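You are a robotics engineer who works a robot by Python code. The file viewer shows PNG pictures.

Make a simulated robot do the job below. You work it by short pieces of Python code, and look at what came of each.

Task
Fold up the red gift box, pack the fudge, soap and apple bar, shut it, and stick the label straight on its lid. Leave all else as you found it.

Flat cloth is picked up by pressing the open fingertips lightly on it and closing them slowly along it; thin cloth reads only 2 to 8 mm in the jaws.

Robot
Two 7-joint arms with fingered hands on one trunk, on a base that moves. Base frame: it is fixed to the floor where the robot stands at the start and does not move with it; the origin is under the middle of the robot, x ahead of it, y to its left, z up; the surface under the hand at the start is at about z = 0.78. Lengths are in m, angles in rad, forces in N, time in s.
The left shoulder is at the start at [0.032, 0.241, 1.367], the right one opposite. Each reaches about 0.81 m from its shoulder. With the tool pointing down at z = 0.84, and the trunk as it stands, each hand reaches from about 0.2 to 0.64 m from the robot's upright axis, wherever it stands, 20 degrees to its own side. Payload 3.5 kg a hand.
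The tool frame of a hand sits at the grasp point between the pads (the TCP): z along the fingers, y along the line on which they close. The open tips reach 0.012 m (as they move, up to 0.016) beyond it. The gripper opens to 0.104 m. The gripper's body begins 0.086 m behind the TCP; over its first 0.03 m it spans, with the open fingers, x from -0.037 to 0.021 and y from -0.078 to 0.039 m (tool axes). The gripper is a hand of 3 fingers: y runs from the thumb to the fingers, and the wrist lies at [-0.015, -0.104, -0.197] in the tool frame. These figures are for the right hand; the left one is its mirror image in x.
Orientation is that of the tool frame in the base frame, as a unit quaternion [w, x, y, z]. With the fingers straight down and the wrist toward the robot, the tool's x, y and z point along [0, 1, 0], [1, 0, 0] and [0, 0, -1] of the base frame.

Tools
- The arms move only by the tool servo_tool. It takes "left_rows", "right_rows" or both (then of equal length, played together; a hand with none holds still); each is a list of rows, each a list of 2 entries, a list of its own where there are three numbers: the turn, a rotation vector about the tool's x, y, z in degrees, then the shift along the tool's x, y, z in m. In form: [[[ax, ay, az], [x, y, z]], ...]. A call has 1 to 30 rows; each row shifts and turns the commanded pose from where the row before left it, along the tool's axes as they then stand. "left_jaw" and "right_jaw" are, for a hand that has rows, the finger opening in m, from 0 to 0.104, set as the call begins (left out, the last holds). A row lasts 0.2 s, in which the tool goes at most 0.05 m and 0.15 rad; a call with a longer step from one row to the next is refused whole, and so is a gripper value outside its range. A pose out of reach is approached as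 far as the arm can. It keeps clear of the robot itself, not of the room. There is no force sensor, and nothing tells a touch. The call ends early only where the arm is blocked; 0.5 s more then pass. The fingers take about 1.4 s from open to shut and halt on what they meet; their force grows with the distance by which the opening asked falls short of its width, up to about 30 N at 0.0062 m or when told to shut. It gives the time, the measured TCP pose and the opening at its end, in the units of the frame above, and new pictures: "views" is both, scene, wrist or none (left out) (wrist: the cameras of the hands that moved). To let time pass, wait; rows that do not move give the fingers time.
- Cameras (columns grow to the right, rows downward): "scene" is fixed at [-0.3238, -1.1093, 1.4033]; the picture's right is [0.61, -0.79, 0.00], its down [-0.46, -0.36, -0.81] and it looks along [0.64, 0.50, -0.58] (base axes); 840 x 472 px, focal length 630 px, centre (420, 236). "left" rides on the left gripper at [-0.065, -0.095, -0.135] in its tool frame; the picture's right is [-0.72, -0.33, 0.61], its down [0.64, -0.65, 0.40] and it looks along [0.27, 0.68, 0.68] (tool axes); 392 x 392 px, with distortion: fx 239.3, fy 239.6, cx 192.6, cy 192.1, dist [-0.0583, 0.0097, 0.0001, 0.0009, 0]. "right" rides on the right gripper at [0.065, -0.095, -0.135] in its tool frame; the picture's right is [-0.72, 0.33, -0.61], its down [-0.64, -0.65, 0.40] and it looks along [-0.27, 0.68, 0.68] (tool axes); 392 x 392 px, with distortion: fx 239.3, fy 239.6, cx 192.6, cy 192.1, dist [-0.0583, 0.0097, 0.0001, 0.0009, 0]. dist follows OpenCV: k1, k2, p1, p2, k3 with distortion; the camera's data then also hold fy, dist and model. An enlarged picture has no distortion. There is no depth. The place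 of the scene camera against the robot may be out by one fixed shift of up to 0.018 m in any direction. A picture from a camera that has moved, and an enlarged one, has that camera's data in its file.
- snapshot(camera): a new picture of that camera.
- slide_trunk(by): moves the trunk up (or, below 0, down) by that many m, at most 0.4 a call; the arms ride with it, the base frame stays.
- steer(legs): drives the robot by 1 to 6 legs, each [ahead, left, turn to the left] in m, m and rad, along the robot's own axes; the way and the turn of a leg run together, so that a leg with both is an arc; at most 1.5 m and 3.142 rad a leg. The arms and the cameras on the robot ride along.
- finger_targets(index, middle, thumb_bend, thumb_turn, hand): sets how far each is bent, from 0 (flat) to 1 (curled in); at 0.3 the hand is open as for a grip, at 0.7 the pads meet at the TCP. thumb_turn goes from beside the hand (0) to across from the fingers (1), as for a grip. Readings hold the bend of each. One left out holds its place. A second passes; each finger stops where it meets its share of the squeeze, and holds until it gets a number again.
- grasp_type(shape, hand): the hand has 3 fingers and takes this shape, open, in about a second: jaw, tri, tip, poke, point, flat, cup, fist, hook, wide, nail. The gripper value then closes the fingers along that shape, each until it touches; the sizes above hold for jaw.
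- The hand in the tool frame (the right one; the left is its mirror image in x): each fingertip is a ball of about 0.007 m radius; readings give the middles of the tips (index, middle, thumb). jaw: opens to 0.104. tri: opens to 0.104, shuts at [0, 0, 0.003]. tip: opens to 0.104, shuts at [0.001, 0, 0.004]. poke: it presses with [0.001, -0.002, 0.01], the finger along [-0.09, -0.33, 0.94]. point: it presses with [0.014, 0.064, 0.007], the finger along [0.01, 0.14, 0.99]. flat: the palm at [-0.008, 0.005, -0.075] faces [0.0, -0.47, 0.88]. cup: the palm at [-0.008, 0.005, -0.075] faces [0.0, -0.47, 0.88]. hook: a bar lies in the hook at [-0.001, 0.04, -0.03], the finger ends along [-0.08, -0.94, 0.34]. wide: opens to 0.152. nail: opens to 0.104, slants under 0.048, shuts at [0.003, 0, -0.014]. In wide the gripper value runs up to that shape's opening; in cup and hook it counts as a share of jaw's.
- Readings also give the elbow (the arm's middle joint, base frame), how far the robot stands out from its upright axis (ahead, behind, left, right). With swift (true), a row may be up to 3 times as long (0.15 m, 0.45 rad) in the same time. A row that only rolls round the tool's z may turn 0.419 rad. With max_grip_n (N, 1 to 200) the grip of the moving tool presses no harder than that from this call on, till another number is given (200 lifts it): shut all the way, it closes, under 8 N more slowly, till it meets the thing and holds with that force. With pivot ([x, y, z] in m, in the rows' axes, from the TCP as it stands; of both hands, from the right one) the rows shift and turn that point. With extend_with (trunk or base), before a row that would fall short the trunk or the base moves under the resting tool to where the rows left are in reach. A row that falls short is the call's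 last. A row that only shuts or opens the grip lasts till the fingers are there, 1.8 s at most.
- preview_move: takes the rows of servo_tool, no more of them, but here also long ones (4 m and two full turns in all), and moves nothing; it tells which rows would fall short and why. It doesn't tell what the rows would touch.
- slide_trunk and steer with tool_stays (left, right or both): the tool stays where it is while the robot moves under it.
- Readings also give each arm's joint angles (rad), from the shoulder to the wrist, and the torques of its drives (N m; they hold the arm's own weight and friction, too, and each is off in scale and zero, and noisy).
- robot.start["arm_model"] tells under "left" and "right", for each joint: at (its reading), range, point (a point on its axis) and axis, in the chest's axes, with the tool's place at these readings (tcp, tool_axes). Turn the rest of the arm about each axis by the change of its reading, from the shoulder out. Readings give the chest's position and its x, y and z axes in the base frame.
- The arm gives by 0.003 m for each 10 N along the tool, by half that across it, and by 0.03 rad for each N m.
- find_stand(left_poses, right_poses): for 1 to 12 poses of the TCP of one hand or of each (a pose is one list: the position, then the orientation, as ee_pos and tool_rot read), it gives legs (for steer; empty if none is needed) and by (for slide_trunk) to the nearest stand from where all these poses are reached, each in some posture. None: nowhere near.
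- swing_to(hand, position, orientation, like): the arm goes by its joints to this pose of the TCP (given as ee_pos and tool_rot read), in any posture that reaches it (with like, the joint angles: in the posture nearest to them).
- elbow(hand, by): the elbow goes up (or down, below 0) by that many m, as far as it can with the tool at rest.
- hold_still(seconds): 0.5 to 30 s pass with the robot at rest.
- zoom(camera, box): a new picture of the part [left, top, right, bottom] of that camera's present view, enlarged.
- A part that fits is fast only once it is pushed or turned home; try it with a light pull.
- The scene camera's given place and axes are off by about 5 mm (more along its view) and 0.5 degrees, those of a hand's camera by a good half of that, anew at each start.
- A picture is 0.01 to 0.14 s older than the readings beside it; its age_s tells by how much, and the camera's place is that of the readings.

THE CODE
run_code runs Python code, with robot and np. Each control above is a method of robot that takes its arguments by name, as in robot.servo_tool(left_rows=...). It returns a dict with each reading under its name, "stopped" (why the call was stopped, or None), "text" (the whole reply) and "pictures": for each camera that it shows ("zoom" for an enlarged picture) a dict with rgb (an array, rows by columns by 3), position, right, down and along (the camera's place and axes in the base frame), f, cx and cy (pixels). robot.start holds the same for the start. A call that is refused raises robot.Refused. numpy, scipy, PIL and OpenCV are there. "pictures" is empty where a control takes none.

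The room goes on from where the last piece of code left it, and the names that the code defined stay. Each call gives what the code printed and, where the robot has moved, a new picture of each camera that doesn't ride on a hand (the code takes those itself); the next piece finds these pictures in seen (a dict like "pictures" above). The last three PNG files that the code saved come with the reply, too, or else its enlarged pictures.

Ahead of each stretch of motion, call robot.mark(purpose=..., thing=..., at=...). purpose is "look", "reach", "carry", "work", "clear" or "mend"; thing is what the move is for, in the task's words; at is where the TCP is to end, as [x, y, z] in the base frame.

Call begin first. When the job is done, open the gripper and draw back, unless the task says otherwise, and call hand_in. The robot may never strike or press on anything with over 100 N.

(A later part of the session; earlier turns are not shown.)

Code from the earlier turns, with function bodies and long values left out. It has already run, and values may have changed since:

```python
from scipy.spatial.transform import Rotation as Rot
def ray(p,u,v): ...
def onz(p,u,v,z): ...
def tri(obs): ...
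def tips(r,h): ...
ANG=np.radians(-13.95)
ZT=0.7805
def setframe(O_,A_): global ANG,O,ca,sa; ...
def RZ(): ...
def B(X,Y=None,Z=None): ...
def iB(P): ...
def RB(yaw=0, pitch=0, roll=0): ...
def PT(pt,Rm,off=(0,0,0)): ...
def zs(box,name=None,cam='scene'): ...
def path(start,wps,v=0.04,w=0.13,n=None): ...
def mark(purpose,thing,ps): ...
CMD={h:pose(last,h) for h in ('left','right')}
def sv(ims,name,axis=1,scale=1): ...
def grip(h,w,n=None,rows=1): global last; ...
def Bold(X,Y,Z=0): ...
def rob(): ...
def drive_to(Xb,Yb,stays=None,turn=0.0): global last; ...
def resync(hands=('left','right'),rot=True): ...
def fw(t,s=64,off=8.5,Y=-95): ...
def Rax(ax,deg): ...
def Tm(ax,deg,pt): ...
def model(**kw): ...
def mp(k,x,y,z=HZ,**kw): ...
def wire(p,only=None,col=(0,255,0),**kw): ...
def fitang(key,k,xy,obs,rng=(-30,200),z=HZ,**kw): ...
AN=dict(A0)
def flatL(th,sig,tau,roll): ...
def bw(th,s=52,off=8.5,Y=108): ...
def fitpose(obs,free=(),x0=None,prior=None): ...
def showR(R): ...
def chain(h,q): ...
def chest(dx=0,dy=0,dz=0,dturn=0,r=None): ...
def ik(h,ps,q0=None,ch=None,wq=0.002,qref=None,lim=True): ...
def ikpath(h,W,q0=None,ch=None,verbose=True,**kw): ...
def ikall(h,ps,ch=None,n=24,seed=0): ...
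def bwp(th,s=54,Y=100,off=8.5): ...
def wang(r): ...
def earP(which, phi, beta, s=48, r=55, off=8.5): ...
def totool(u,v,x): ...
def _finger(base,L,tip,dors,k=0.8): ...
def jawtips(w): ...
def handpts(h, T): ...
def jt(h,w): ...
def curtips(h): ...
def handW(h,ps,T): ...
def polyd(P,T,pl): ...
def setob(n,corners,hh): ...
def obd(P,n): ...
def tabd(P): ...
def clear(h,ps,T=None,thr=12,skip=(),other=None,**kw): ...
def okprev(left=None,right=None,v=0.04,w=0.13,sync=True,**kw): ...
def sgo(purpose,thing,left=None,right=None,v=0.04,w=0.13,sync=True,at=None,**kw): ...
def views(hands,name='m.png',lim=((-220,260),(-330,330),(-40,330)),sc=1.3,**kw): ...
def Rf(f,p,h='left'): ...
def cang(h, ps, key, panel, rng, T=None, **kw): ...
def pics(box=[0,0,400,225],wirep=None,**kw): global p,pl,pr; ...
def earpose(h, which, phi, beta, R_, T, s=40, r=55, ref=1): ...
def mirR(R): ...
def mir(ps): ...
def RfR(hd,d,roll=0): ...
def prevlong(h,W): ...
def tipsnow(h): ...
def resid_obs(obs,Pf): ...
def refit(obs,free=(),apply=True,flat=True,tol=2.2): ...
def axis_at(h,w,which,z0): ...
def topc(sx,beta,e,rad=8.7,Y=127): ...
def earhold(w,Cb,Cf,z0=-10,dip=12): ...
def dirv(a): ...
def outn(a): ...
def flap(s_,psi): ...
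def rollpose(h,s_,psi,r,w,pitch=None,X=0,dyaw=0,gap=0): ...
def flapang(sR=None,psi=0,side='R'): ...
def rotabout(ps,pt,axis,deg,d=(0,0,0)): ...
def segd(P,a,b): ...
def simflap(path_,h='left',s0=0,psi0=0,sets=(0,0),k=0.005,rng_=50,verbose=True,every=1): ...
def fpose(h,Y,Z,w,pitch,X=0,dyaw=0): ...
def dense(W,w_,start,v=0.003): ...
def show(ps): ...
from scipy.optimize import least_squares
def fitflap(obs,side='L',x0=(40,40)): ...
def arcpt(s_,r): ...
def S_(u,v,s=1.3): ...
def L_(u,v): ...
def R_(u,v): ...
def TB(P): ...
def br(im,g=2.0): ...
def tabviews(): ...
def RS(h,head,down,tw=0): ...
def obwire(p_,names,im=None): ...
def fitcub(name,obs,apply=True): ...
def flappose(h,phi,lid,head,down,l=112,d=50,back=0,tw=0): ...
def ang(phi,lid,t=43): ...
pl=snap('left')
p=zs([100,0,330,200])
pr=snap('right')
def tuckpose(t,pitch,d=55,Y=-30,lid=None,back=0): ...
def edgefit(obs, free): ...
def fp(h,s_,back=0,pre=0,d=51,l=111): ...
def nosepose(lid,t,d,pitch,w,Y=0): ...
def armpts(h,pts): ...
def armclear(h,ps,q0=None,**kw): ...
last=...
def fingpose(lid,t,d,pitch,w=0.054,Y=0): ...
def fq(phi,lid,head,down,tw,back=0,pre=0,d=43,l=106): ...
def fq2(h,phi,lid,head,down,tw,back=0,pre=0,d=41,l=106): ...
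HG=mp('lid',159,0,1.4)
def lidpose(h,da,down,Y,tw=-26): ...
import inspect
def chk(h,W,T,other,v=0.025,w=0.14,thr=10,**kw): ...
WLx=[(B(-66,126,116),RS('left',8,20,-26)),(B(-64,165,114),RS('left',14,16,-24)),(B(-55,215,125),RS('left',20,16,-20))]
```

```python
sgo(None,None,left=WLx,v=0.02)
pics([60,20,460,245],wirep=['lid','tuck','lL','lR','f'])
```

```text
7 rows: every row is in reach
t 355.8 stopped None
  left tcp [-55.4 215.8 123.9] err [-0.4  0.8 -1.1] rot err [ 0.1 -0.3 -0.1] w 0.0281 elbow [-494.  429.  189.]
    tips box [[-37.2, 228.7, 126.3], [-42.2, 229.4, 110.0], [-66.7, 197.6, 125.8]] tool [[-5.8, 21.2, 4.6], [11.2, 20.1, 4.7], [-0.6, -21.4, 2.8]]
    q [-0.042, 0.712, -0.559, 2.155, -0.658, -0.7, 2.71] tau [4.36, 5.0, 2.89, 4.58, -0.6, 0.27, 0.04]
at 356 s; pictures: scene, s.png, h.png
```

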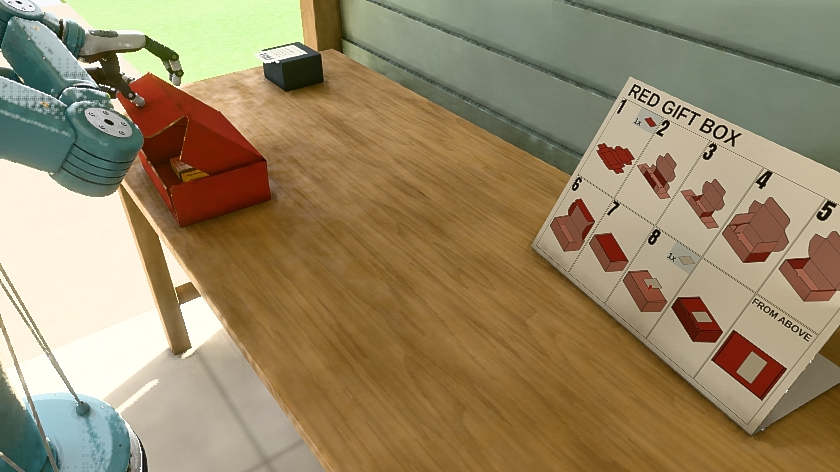

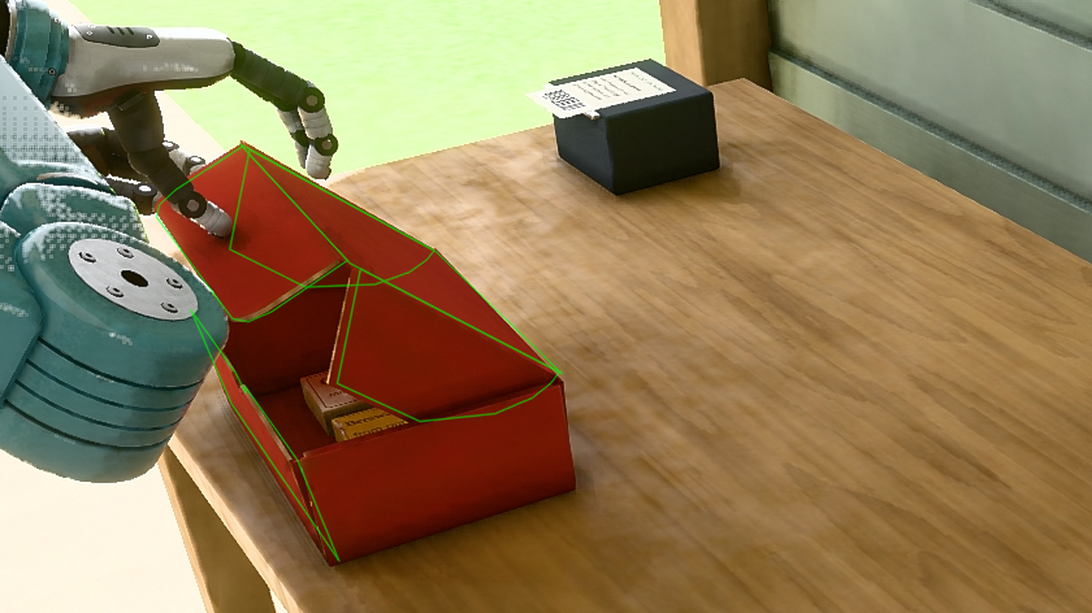

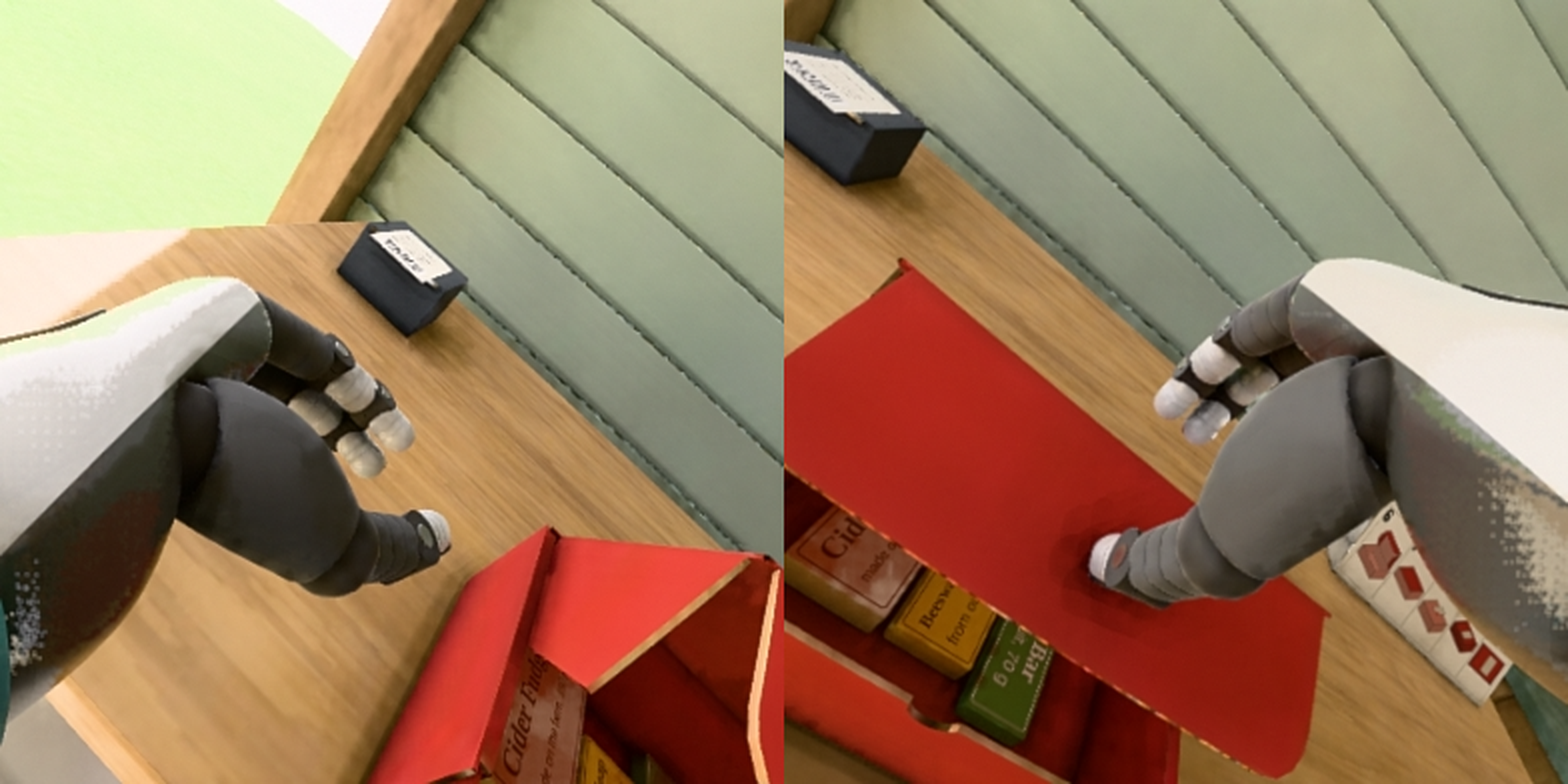

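```python
def lidc(pt,lid):
    T_=model(**{**AN,'lid':lid})['lid'][0]; v=np.linalg.inv(T_)@[*pt,1]; return v[:3]-[159,0,0]
def rep(lid,t,d,pitch,w=0.054):
    ps=nosepose(lid,t,d,pitch,w); T=jt('right',w); W=iB(ps[0]+T@ps[1].T/1000)
    print((lid,t,d,pitch),'tcp',show(ps)[0],'thumb',W[2].round(0),'fing(l,y,z)',lidc(W[0],lid).round(1),'tip',mp('tuck',389,0,0,lid=lid,tuck=t).round(0),clear('right',ps,T,thr=6,lid=lid,tuck=t,other=(CMD['left'],None)))
for a in [(49.3,65,48,22),(49.5,80,48,17),(50,92,48,15),(50,105,48,15),(55,106,48,22),(62,106,48,30),(66,106,48,34),(72,103,48,41),(76,101,48,44)]: rep(*a)
```

```text
(49.3, 65, 48, 22) tcp [-46.9, -0.0, 194.2] thumb [-78.  -0. 178.] fing(l,y,z) [157.1   6.  -21.4] tip [-98.   0. 163.] {'tuck': 't3 0'}
(49.5, 80, 48, 17) tcp [-41.8, 0.0, 178.8] thumb [-74.   0. 166.] fing(l,y,z) [140.3   6.  -12.5] tip [-89.   0. 145.] {'lid': 'm3 5', 'tuck': 't3 0'}
(50, 92, 48, 15) tcp [-36.6, 0.0, 167.7] thumb [-70.   0. 156.] fing(l,y,z) [127.9   6.   -8.3] tip [-80.   0. 133.] {'lid': 'm3 1', 'tuck': 't3 -0'}
(50, 105, 48, 15) tcp [-28.7, -0.0, 159.9] thumb [-62.  -0. 148.] fing(l,y,z) [116.8   6.   -8. ] tip [-66.   0. 123.] {'lid': 'm3 0', 'tuck': 't3 -0'}
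(55, 106, 48, 22) tcp [-35.2, -0.0, 150.4] thumb [-66.   0. 134.] fing(l,y,z) [118.    6.   -9.3] tip [-68.   0. 109.] {'lid': 'm3 2', 'tuck': 't3 0'}
(62, 106, 48, 30) tcp [-43.3, -0.0, 135.8] thumb [-72.   0. 116.] fing(l,y,z) [119.1   6.   -9.9] tip [-71.   0.  91.] {'lid': 'm3 2', 'tuck': 't3 -0'}
(66, 106, 48, 34) tcp [-46.9, 0.0, 126.7] thumb [-74.   0. 105.] fing(l,y,z) [119.1   6.   -9.9] tip [-71.   0.  80.] {'lid': 'm3 2', 'tuck': 't3 0'}
(72, 103, 48, 41) tcp [-54.0, 0.0, 113.9] thumb [-78.   0.  89.] fing(l,y,z) [122.7   6.  -10.3] tip [-74.   0.  64.] {'lid': 'm3 3', 'tuck': 't3 -0'}
(76, 101, 48, 44) tcp [-57.3, -0.0, 104.2] thumb [-80.  -0.  78.] fing(l,y,z) [123.3   6.   -9.7] tip [-75.   0.  53.] {'f': 't3 2', 'lid': 'm3 2', 'tuck': 't3 -0'}
at 356 s; pictures: none, as the robot has not moved
```

```python
W=[nosepose(49.8,80,48,16.5,0.054),nosepose(50.5,93,48,14,0.054)]
sgo('work','tuck of the gift box lid',right=W,v=0.008)
pics([60,20,460,245],wirep=['lid','tuck','lR','f','sR'],lid=50.5,tuck=93)
```

```text
5 rows: every row is in reach
t 357.2 stopped None
  right tcp [-37.5  -0.7 165.8] err [-1.  -0.7  0.7] rot err [ 0.4 -0.1  0.1] w 0.0563 elbow [-195. -280.  240.]
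    tips box [[-4.2, 4.4, 169.3], [-2.8, -11.1, 170.1], [-72.7, -1.3, 154.1]] tool [[5.2, 33.2, 4.4], [-10.3, 34.7, 4.0], [-0.6, -37.0, 3.1]]
    q [0.967, 0.295, -1.22, 2.091, 0.049, -1.861, 1.293] tau [10.0, -1.59, 3.9, 2.83, -0.69, 0.31, 0.12]
at 357 s; pictures: scene, s.png, h.png
```

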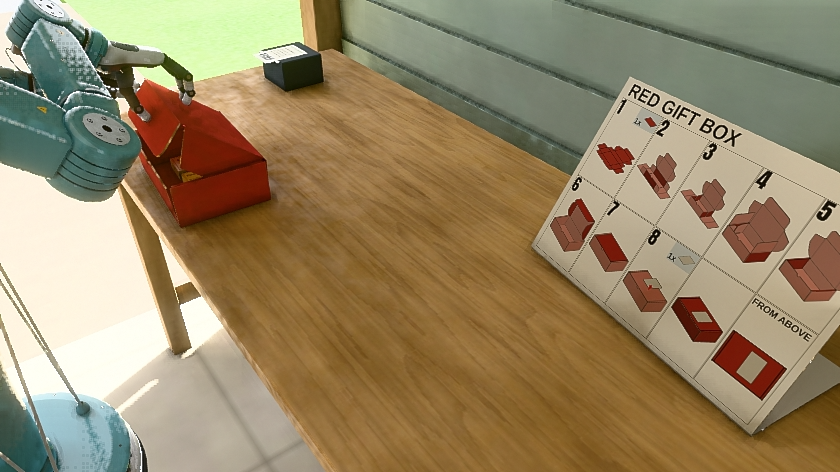

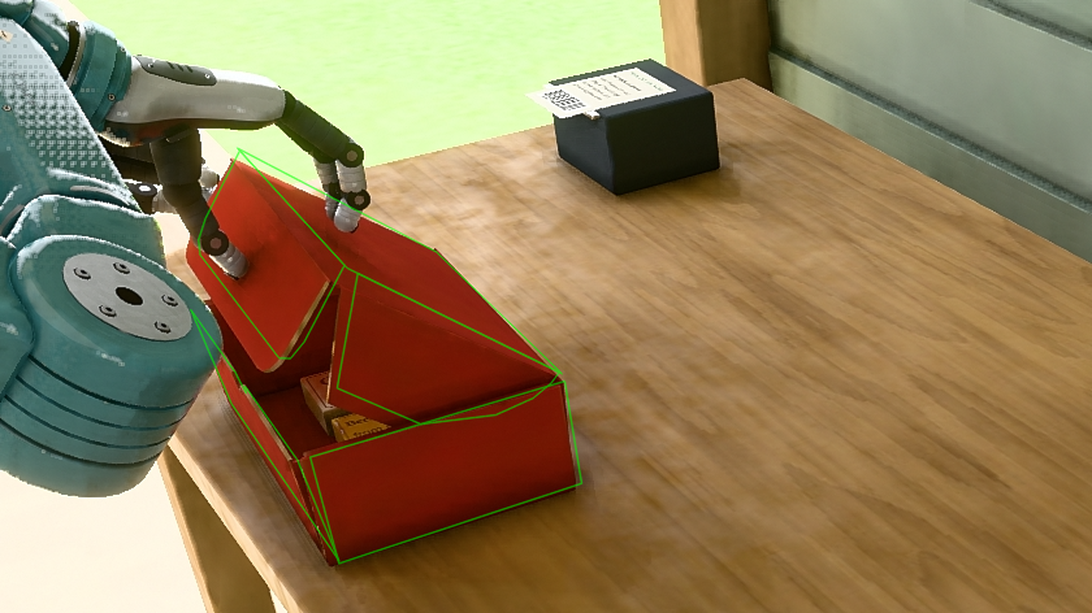

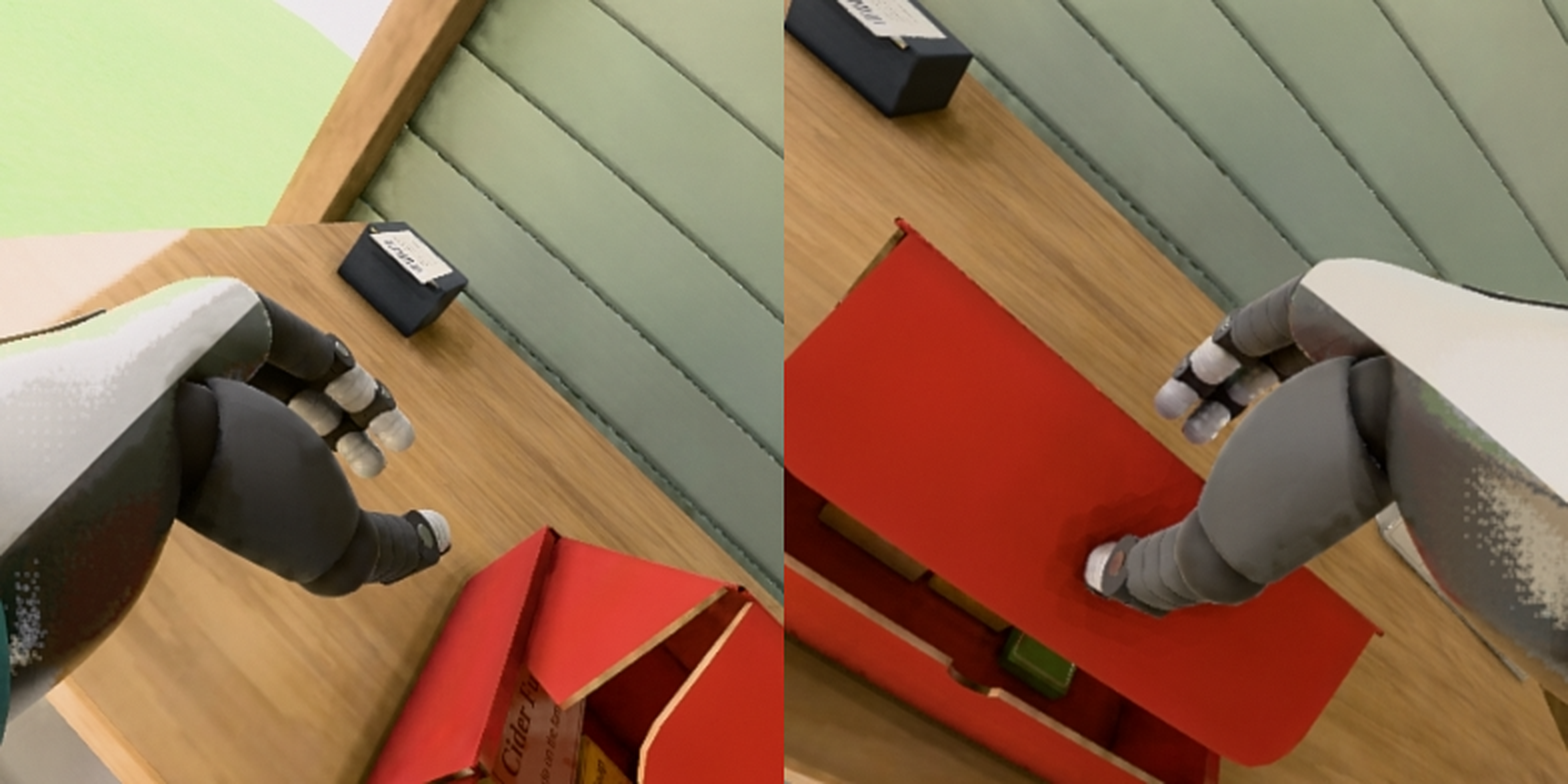

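```python
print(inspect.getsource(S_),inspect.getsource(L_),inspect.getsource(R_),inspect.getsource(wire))
e=edgefit([(pr,R_(900,222),'lid',(317,114,0)),(pr,R_(1382,633),'lid',(317,-114,0)),(pl,L_(741,589),'lid',(317,114,0)),(p,S_(236,160),'lid',(317,114,0)),(pl,L_(668,706),'tuck',(369,109,0)),(pl,L_(644,750),'tuck',(383,103,0))],['lid','tuck'])
sv([wire(p,only=['lid','tuck','f'],**e)],'s.png',scale=1.3); sv([wire(pl,only=['lid','tuck','f'],**e),wire(pr,only=['lid','tuck','f'],**e)],'h.png',scale=2)
W_=iB(tips(last,'right'))
T_=model(**{**AN,**e})['tuck'][0]; print('thumb in tuck',(np.linalg.inv(T_)@[*W_[2],1])[:3]-[317,0,0],'fing',lidc(W_[0],e['lid']),'tip',mp('tuck',389,0,0,**e))
```

```text
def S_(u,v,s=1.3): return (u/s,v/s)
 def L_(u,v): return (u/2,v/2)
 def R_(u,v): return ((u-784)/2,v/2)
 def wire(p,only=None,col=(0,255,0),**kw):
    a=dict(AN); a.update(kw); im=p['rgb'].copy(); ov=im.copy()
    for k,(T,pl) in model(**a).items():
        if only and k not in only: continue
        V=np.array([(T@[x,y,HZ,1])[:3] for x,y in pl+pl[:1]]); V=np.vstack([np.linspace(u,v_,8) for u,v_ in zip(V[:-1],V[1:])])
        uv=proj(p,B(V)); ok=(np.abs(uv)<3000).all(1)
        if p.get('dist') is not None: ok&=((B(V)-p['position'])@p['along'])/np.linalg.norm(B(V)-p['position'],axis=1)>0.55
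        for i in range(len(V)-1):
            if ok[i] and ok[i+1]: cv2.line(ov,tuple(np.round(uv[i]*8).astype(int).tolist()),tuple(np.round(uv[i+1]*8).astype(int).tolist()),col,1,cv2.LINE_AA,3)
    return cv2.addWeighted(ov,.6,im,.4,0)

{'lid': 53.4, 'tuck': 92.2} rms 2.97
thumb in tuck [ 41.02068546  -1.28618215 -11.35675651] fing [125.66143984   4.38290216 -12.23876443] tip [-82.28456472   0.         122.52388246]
at 357 s; pictures: s.png, h.png
```

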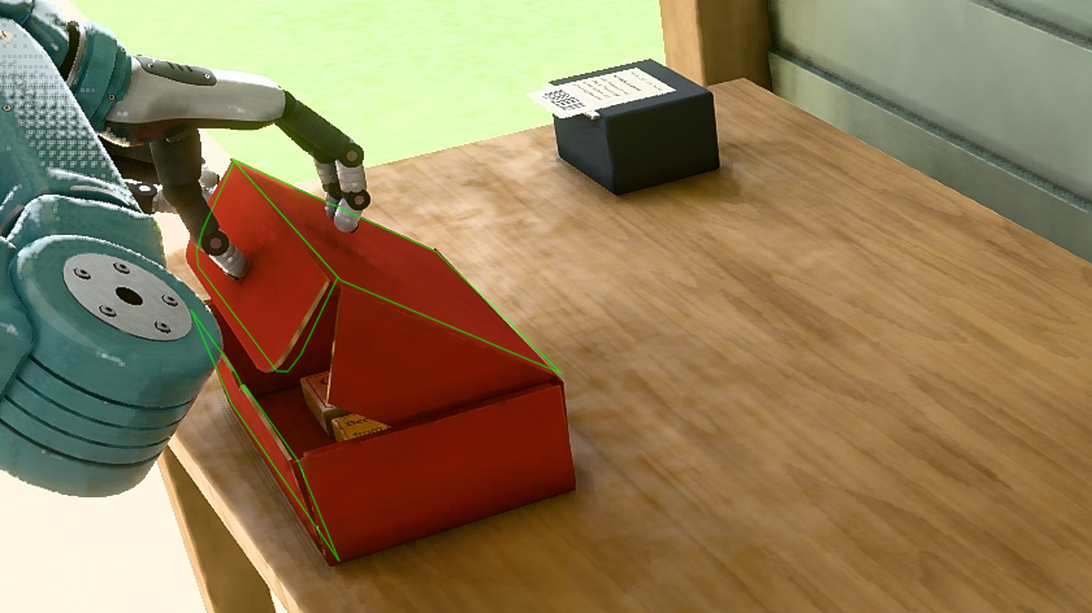

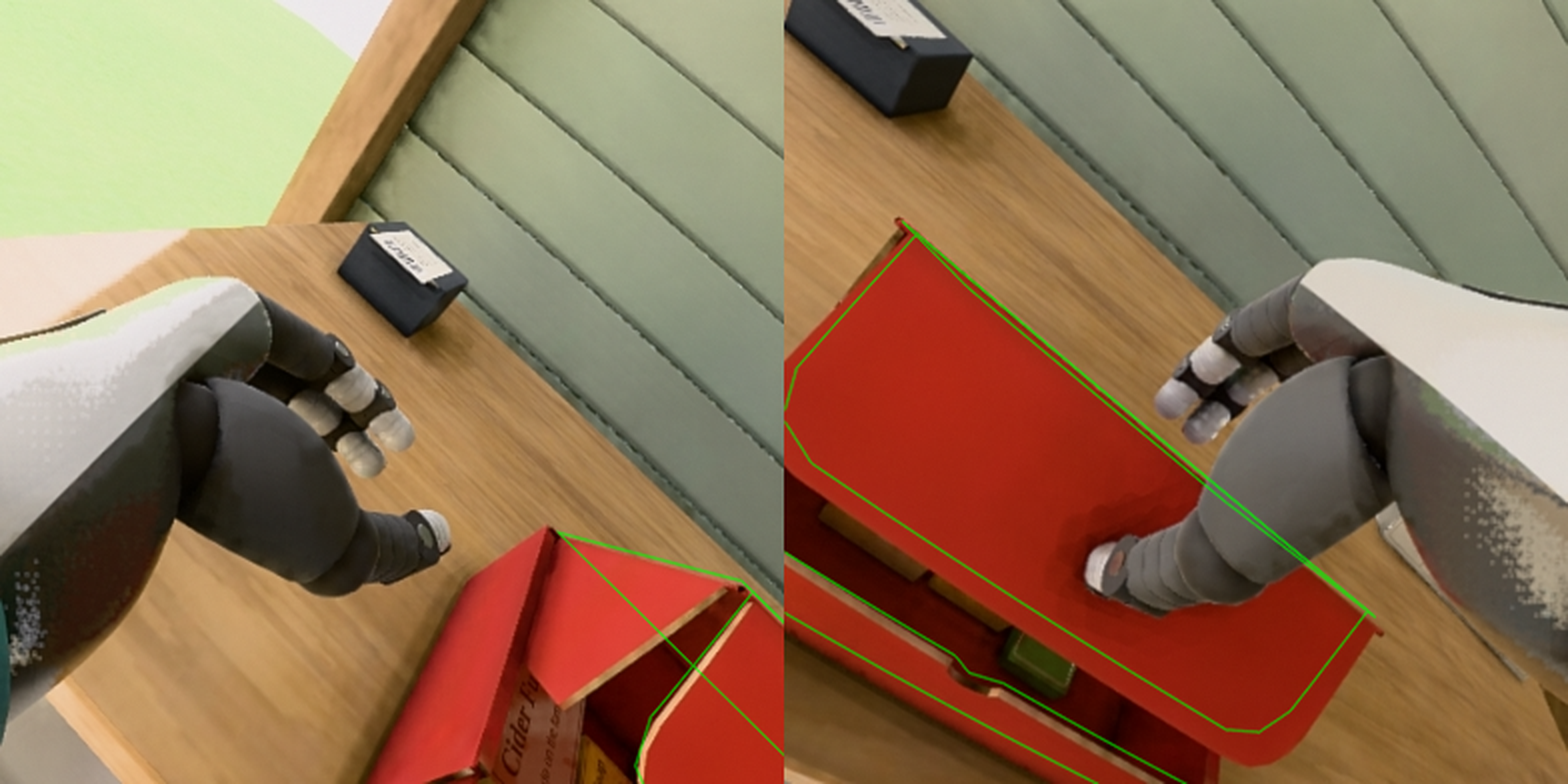

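```python
from scipy.optimize import brentq
AN.update(lid=53.6,tuck=87.5)
TA=np.array([[5.2,33.2,4.4],[-10.3,34.7,4.0],[-0.6,-38,3.1]])
def nose2(lid,t,d,fz=-7.2,T=None):
    T=TA if T is None else T
    c=mp('tuck',317+d,0,-7.5,lid=lid,tuck=t)
    def f(pi):
        ps=PT(c,RB(0,pi,0),T[2]); return lidc(iB(ps[0]+ps[1]@T[1]/1000),lid)[2]-fz
    pi=brentq(f,-20,70); ps=PT(c,RB(0,pi,0),T[2]); W=iB(ps[0]+T@ps[1].T/1000)
    print((lid,t,d),'pitch %.1f'%pi,'tcp',show(ps)[0],'thumb',W[2].round(0),'fing l',lidc(W[1],lid)[0].round(1),'tip',mp('tuck',389,0,0,lid=lid,tuck=t).round(0),clear('right',ps,T,thr=6,lid=lid,tuck=t))
    return ps
for a in [(53.6,87.5,41),(54,95,40.5),(54.5,105,40),(60,105,40),(66,105,40),(72,103,40),(78,101,40),(82,99,40)]: nose2(*a)
```

```text
(53.6, 87.5, 41) pitch 4.2 tcp [-34.3, 0.6, 160.0] thumb [-72.  -0. 154.] fing l 115.1 tip [-87.   0. 126.] {'lid': 'i3 -1', 'tuck': 't3 0'}
(54, 95, 40.5) pitch 5.2 tcp [-31.1, 0.6, 155.7] thumb [-69.   0. 149.] fing l 110.3 tip [-80.   0. 119.] {'lid': 'i3 -1', 'tuck': 't3 -0'}
(54.5, 105, 40) pitch 5.5 tcp [-26.0, 0.6, 150.4] thumb [-64.  -0. 144.] fing l 103.0 tip [-69.   0. 111.] {'lid': 'i3 -1', 'tuck': 't3 -0'}
(60, 105, 40) pitch 11.0 tcp [-32.3, 0.6, 139.4] thumb [-69.   0. 129.] fing l 103.0 tip [-72.   0.  96.] {'lid': 'i3 -1', 'tuck': 't3 -0'}
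(66, 105, 40) pitch 17.0 tcp [-38.0, 0.6, 126.9] thumb [-73.  -0. 113.] fing l 103.0 tip [-73.   0.  80.] {'lid': 'i3 -1', 'tuck': 't3 0'}
(72, 103, 40) pitch 23.1 tcp [-43.6, 0.6, 114.3] thumb [-77.   0.  97.] fing l 104.5 tip [-74.   0.  64.] {'lid': 'i3 -1', 'tuck': 't3 -0'}
(78, 101, 40) pitch 29.0 tcp [-48.0, 0.6, 101.1] thumb [-80.  -0.  80.] fing l 105.9 tip [-74.   0.  48.] {'f': 't3 4', 'lid': 'i3 -1', 'tuck': 't3 -0'}
(82, 99, 40) pitch 33.0 tcp [-50.5, 0.6, 92.1] thumb [-81.  -0.  69.] fing l 107.3 tip [-74.   0.  37.] {'f': 't3 -3', 'lid': 'i3 -1', 'tuck': 't3 0'}
at 357 s; pictures: none, as the robot has not moved
```

```python
W=[nose2(54,95,40.5,-8.3),nose2(55.5,105,39.5,-7.6)]
sgo('work','tuck of the gift box lid',right=W,v=0.008,w=0.08)
pics([60,20,460,245],wirep=['lid','tuck','f','sR'],lid=55.5,tuck=105)
sv([wire(pl,only=['lid','tuck','f'],lid=55.5,tuck=105),wire(pr,only=['lid','tuck','f'],lid=55.5,tuck=105)],'h.png',scale=2)
```

```text
(54, 95, 40.5) pitch 6.4 tcp [-31.2, 0.6, 156.5] thumb [-69.   0. 149.] fing l 111.3 tip [-80.   0. 119.] {'lid': 'i3 -0', 'tuck': 't3 -0'}
(55.5, 105, 39.5) pitch 6.4 tcp [-27.1, 0.6, 148.8] thumb [-64.   0. 141.] fing l 103.1 tip [-70.   0. 109.] {'lid': 'i3 -1', 'tuck': 't3 0'}
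3 rows: every row is in reach
t 358.3 stopped None
  right tcp [-27.1   1.  151.2] err [-0.1  0.4  2.4] rot err [ 0.3 -0.2  0. ] w 0.0548 elbow [-193. -275.  243.]
    tips box [[6.4, 6.2, 150.3], [7.8, -9.3, 150.9], [-62.9, 0.6, 145.1]] tool [[5.2, 33.2, 4.4], [-10.3, 34.7, 4.0], [-0.4, -36.2, 2.3]]
    q [0.963, 0.278, -1.143, 1.991, 0.18, -1.822, 1.241] tau [9.15, -0.26, 3.32, 2.77, -0.77, 0.3, 0.22]
at 358 s; pictures: scene, s.png, h.png
```

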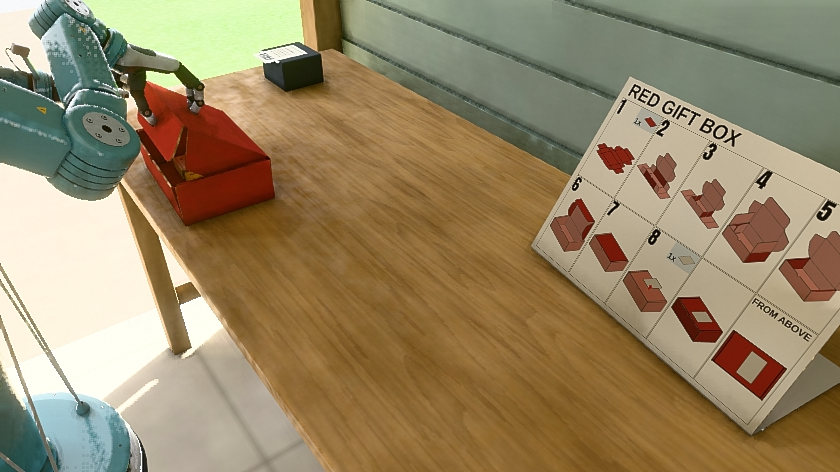

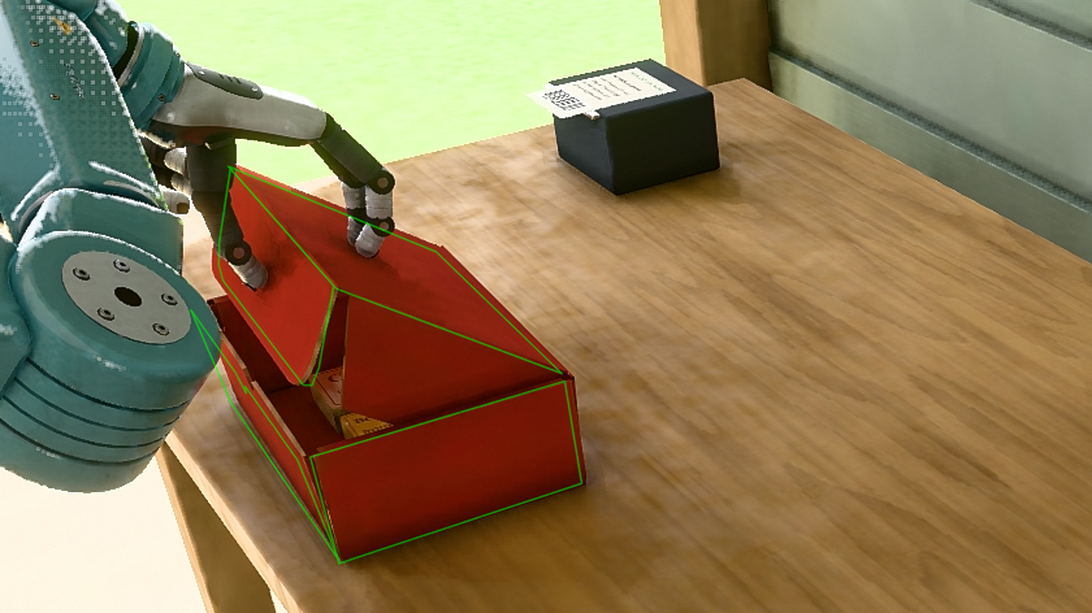

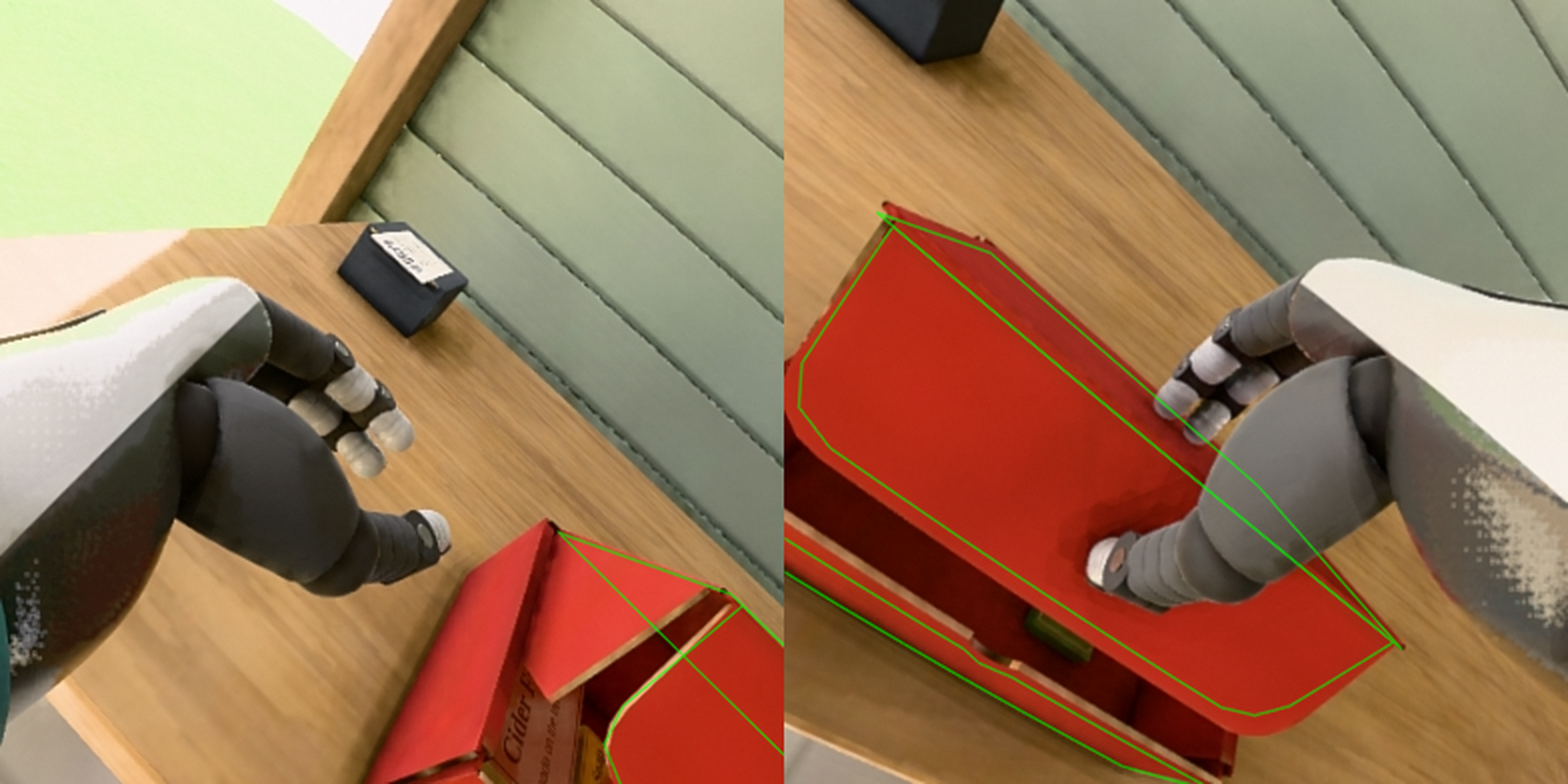

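```python
def shift(pairs,apply=True):
    A_=np.array([iB(onz(pc,*a,z=ZT+z/1000)) for pc,a,b,z in pairs])[:,:2]; B_=np.array([iB(onz(pc,*b,z=ZT+z/1000)) for pc,a,b,z in pairs])[:,:2]
    print(A_.round(1).tolist(),(B_-A_).round(1).tolist())
    def res(x):
        c,s_=np.cos(x[2]),np.sin(x[2]); return (A_@np.array([[c,s_],[-s_,c]])+x[:2]-B_).ravel()
    x=least_squares(res,[0,0,0]).x; print('shift',x[:2].round(1),np.degrees(x[2]).round(2))
    if apply: setframe(B(x[0],x[1],0)[:2],ANG+x[2])
shift([(p,S_(575,488),S_(585,483),0),(p,S_(333,565),S_(342,561),0),(p,S_(563,381),S_(573,377),78),(pl,L_(549,527),L_(549,519),78),(pl,L_(477,768),L_(477,752),78)],False)
```

```text
[[77.1, -125.9], [-84.8, -122.6], [82.3, -122.2], [83.5, 119.9], [-82.3, 124.3]] [[8.1, 2.0], [6.1, 1.1], [7.5, 1.3], [7.9, 1.4], [4.8, 1.8]]
shift [6.8 1.5] 0.16
at 358 s; pictures: none, as the robot has not moved
```

```python
shift([(p,S_(575,488),S_(585,483),0),(p,S_(333,565),S_(342,561),0),(p,S_(563,381),S_(573,377),78),(pl,L_(549,527),L_(549,519),78),(pl,L_(477,768),L_(477,752),78)],True)
e=edgefit([(pr,R_(886,205),'lid',(317,114,0)),(pr,R_(1403,647),'lid',(317,-114,0)),(pl,L_(724,592),'lid',(317,114,0)),(p,S_(232,166),'lid',(317,114,0)),(p,S_(336,289),'lid',(317,-114,0))],['lid'])
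AN.update(e)
W_=iB(tips(last,'right'))
def tfit():
    W_=iB(tips(last,'right'))
    f=lambda t:(np.linalg.inv(model(**{**AN,'tuck':t})['tuck'][0])@[*W_[2],1])[:3]-[317,0,0]
    t=brentq(lambda t:f(t)[2]+7.5,60,130); AN['tuck']=t
    print('tuck',round(t,1),'thumb',f(t).round(1),'fing',lidc(W_[0],AN['lid']).round(1),lidc(W_[1],AN['lid']).round(1),'tip',mp('tuck',389,0,0).round(1))
tfit()
sv([wire(p,only=['lid','tuck','f'])],'s.png',scale=1.3); sv([wire(pl,only=['lid','tuck','f']),wire(pr,only=['lid','tuck','f'])],'h.png',scale=2)
```

```text
[[77.1, -125.9], [-84.8, -122.6], [82.3, -122.2], [83.5, 119.9], [-82.3, 124.3]] [[8.1, 2.0], [6.1, 1.1], [7.5, 1.3], [7.9, 1.4], [4.8, 1.8]]
shift [6.8 1.5] 0.16
{'lid': 57.2} rms 2.19
tuck 94.9 thumb [35.1 -0.7 -7.5] fing [110.4   4.7  -7.2] [109.7 -10.8  -8.6] tip [-81.9   0.  109.5]
at 358 s; pictures: s.png, h.png
```

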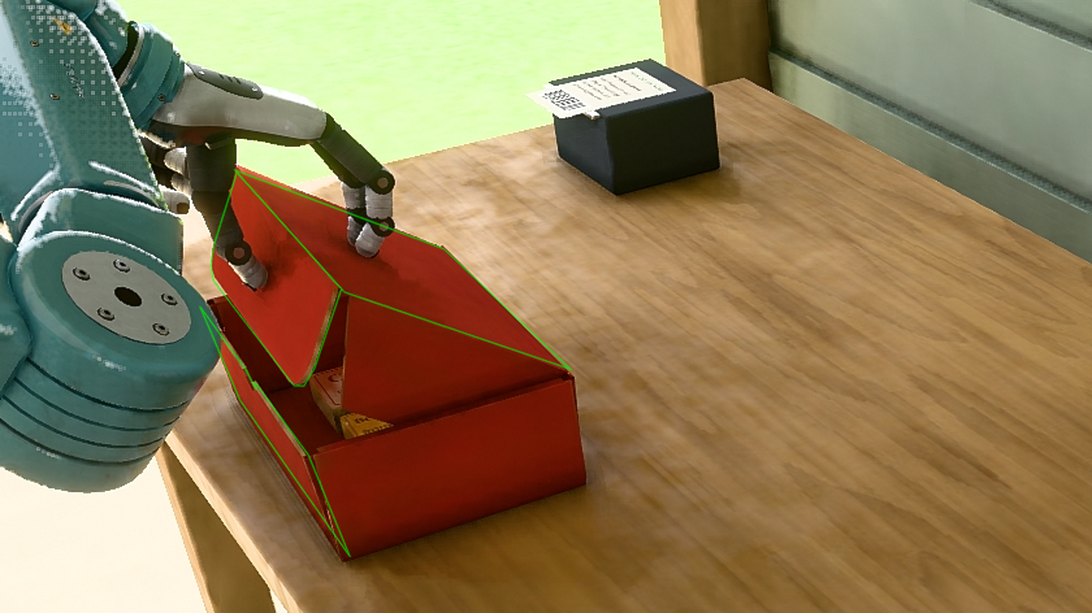

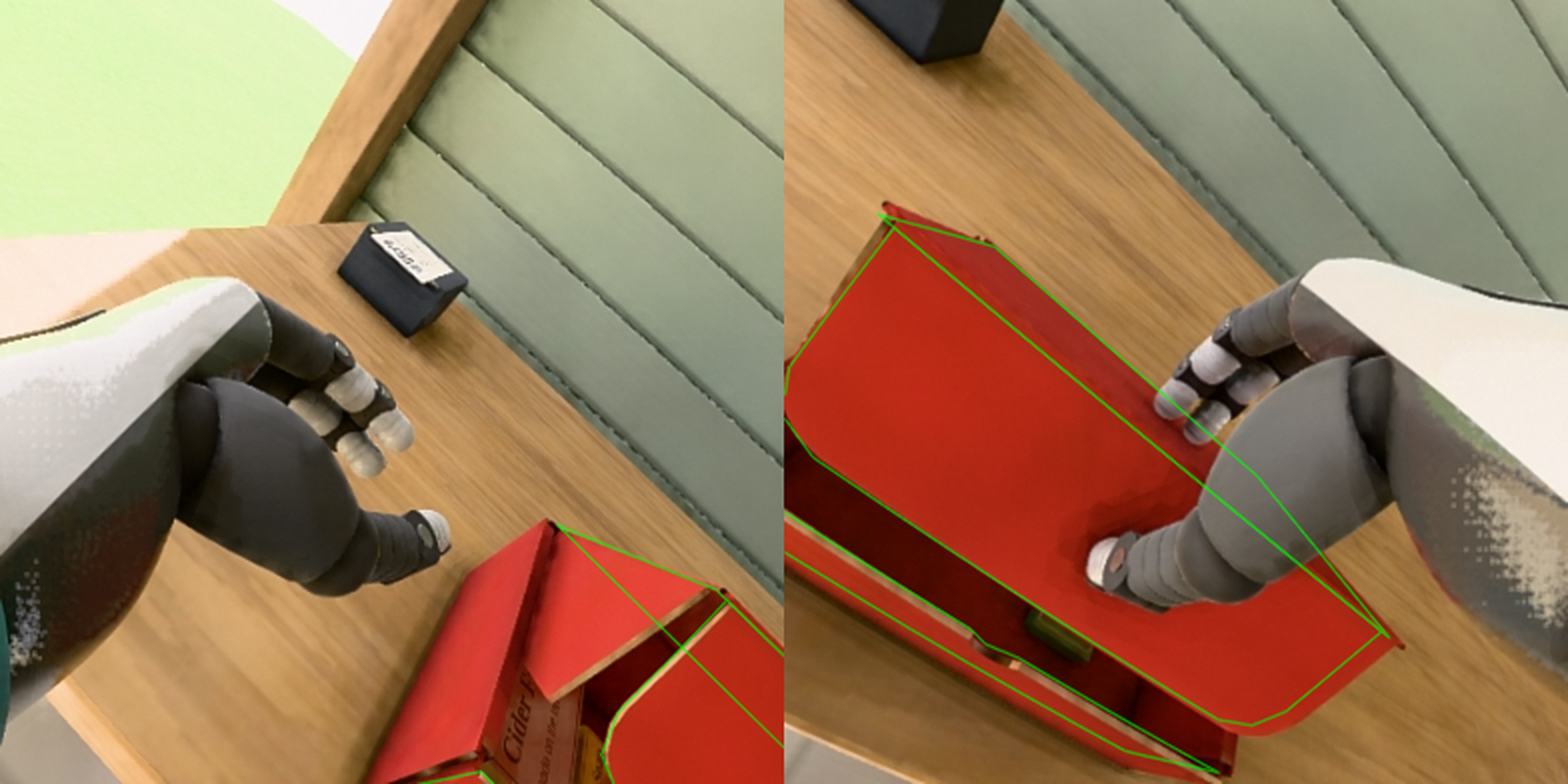

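```python
print('R cam',iB(pr['position']).round(0),'L cam',iB(pl['position']).round(0),'scene',iB(p['position']).round(0))
zr=zs([0,196,260,392],cam='right'); zl=zs([200,250,392,392],cam='left'); zz=zs([130,90,220,230])
sv([zr['rgb']],'a.png',scale=2.2); sv([zl['rgb']],'b.png',scale=2.2); sv([zz['rgb']],'c.png',scale=1.5)
print(zr['rgb'].shape,zl['rgb'].shape,zz['rgb'].shape)
```

```text
R cam [-144.   62.  275.] L cam [-204.  222.  230.] scene [ -262. -1085.   617.]
(392, 392, 3) (392, 392, 3) (472, 840, 3)
at 358 s; pictures: a.png, b.png, c.png
```

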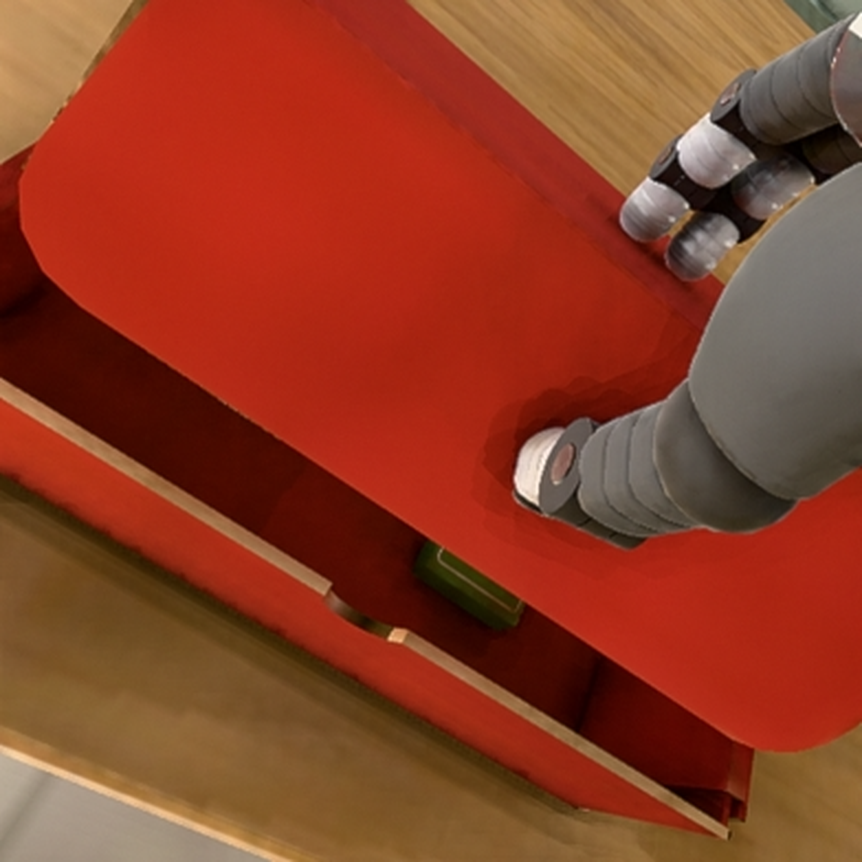

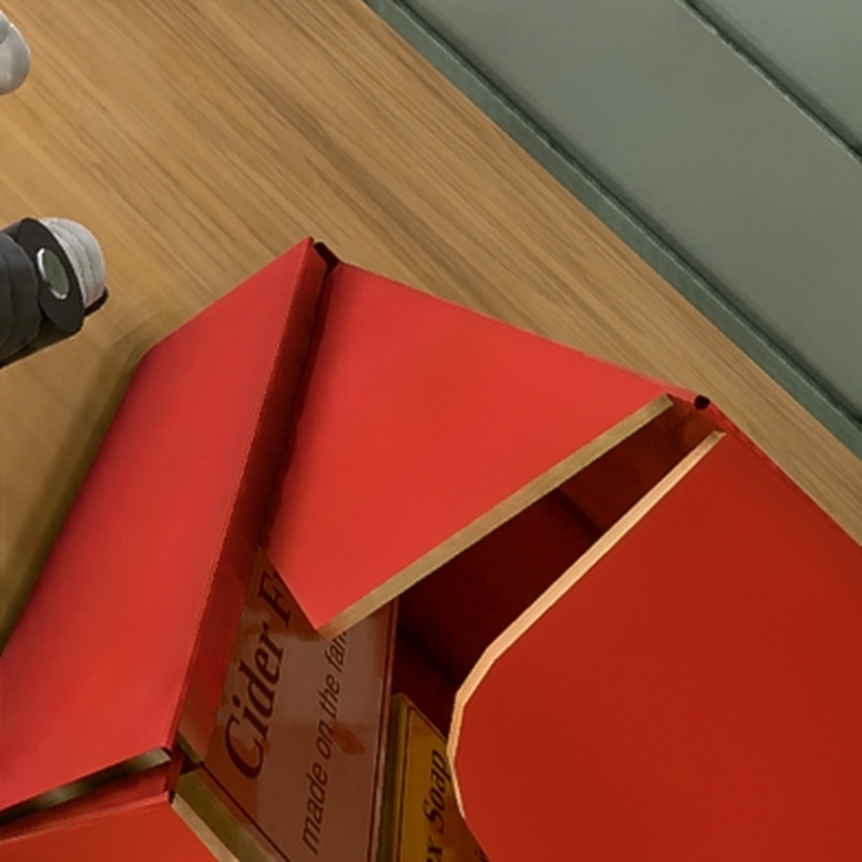

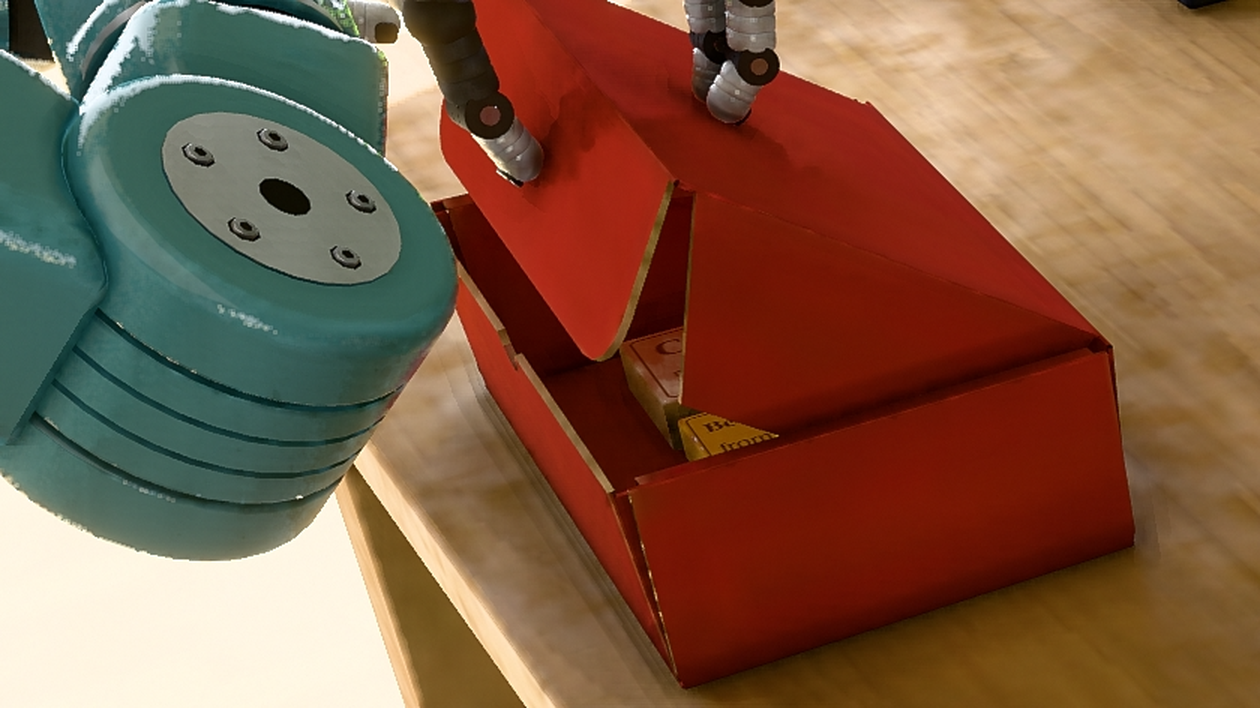

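```python
for uv in [(0,378),(331,583),(407,630),(729,829)]: print('wall inner R',iB(onz(zr,uv[0]/2.2,uv[1]/2.2,ZT+.079)).round(1))
for uv in [(614,490),(522,356)]: print('wall inner S',iB(onz(zz,uv[0]/1.5,uv[1]/1.5,ZT+.079)).round(1))
print('wall inner L',iB(onz(zl,178/2.2,794/2.2,ZT+.079)).round(1))
def xz(pc,u,v):
    o=iB(pc['position']); d=iB(pc['position']+ray(pc,u,v))-o; return o,d/np.linalg.norm(d)
def yline(obs):
    A_=[];b_=[]
    for o,d in obs:
        n=np.array([d[2],-d[0]]); n/=np.linalg.norm(n); A_.append(n); b_.append(n@o[[0,2]])
    x=np.linalg.lstsq(np.array(A_),np.array(b_),rcond=None)[0]; return x.round(1),(np.array(A_)@x-b_).round(1)
print('tip',yline([xz(zr,82/2.2,306/2.2),xz(zr,420/2.2,530/2.2),xz(zr,735/2.2,738/2.2),xz(zl,465/2.2,818/2.2),xz(zz,584/1.5,353/1.5)]))
for nm,ob in (('tuck L 369',[(zl,496/2.2,662/2.2),(zr,47/2.2,130/2.2)]),('tuck L 383',[(zl,463/2.2,708/2.2),(zr,20/2.2,185/2.2)]),('tuck R 383',[(zz,604/1.5,356/1.5),(zr,820/2.2,748/2.2)])):
    t_=tri(ob); print(nm,iB(t_[0] if isinstance(t_,tuple) else t_).round(1))
print('model',mp('tuck',369,109,0).round(1),mp('tuck',383,103,0).round(1),mp('tuck',389,0,0).round(1))
```

```text
wall inner R [-88.4  91.6  79. ]
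wall inner R [-89.7   9.4  79. ]
wall inner R [-90.  -12.8  79. ]
wall inner R [ -91.7 -125.4   79. ]
wall inner S [ -90.2 -121.9   79. ]
wall inner S [-88.7 -13.3  79. ]
wall inner L [-88.9 121.6  79. ]
tip (array([-83.2, 115. ]), array([ 1.,  0., -1., -0.,  0.]))
tuck L 369 [-68.6 108.7 130.3]
tuck L 383 [-74.1 107.  122.2]
tuck R 383 [ -79.3 -111.5  121.2]
model [-71.8 109.  126.7] [-78.9 103.  114.7] [-81.9   0.  109.5]
at 358 s; pictures: none, as the robot has not moved
```

```python
AN['f']=82.5
def aboutHG(ps,da,dx=0,dz=0):
    Rw=RZ()@Rot.from_euler('y',-da,degrees=True).as_matrix()@RZ().T; c=B(HG[0],0,HG[2])
    return (c+Rw@(ps[0]-c)+RZ()@np.array([dx,0,dz])/1000,Rw@ps[1])
print(HG)
W=[aboutHG(CMD['right'],4)]; print(show(W[0]))
sgo('work','lid of the gift box',right=W,v=0.003,rj=0.047)
pics([60,20,460,245],wirep=['lid','tuck','f'],lid=61.5,tuck=103)
sv([wire(pl,only=['lid','tuck','f'],lid=61.5,tuck=103),wire(pr,only=['lid','tuck','f'],lid=61.5,tuck=103)],'h.png',scale=2)
```

```text
[84.60139556  0.         79.3168143 ]
([-38.4, -0.8, 140.4], 'z', [0.18, -0.0, -0.98], 'y', [0.98, -0.0, 0.18])
4 rows: every row is in reach
t 359.6 stopped None
  right tcp [-39.2  -0.5 143.9] err [-0.8  0.3  3.5] rot err [ 0.1 -0.2 -0. ] w 0.0524 elbow [-209. -277.  236.]
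    tips box [[-6.4, 5.9, 146.1], [-4.4, -10.9, 146.2], [-72.7, -0.8, 134.9]] tool [[6.5, 32.7, 3.7], [-10.3, 34.7, 4.0], [-0.4, -34.5, 2.8]]
    q [0.934, 0.295, -1.201, 2.025, 0.075, -1.801, 1.278] tau [8.54, -0.93, 3.23, 3.23, -0.33, 0.12, 0.15]
at 360 s; pictures: scene, s.png, h.png
```

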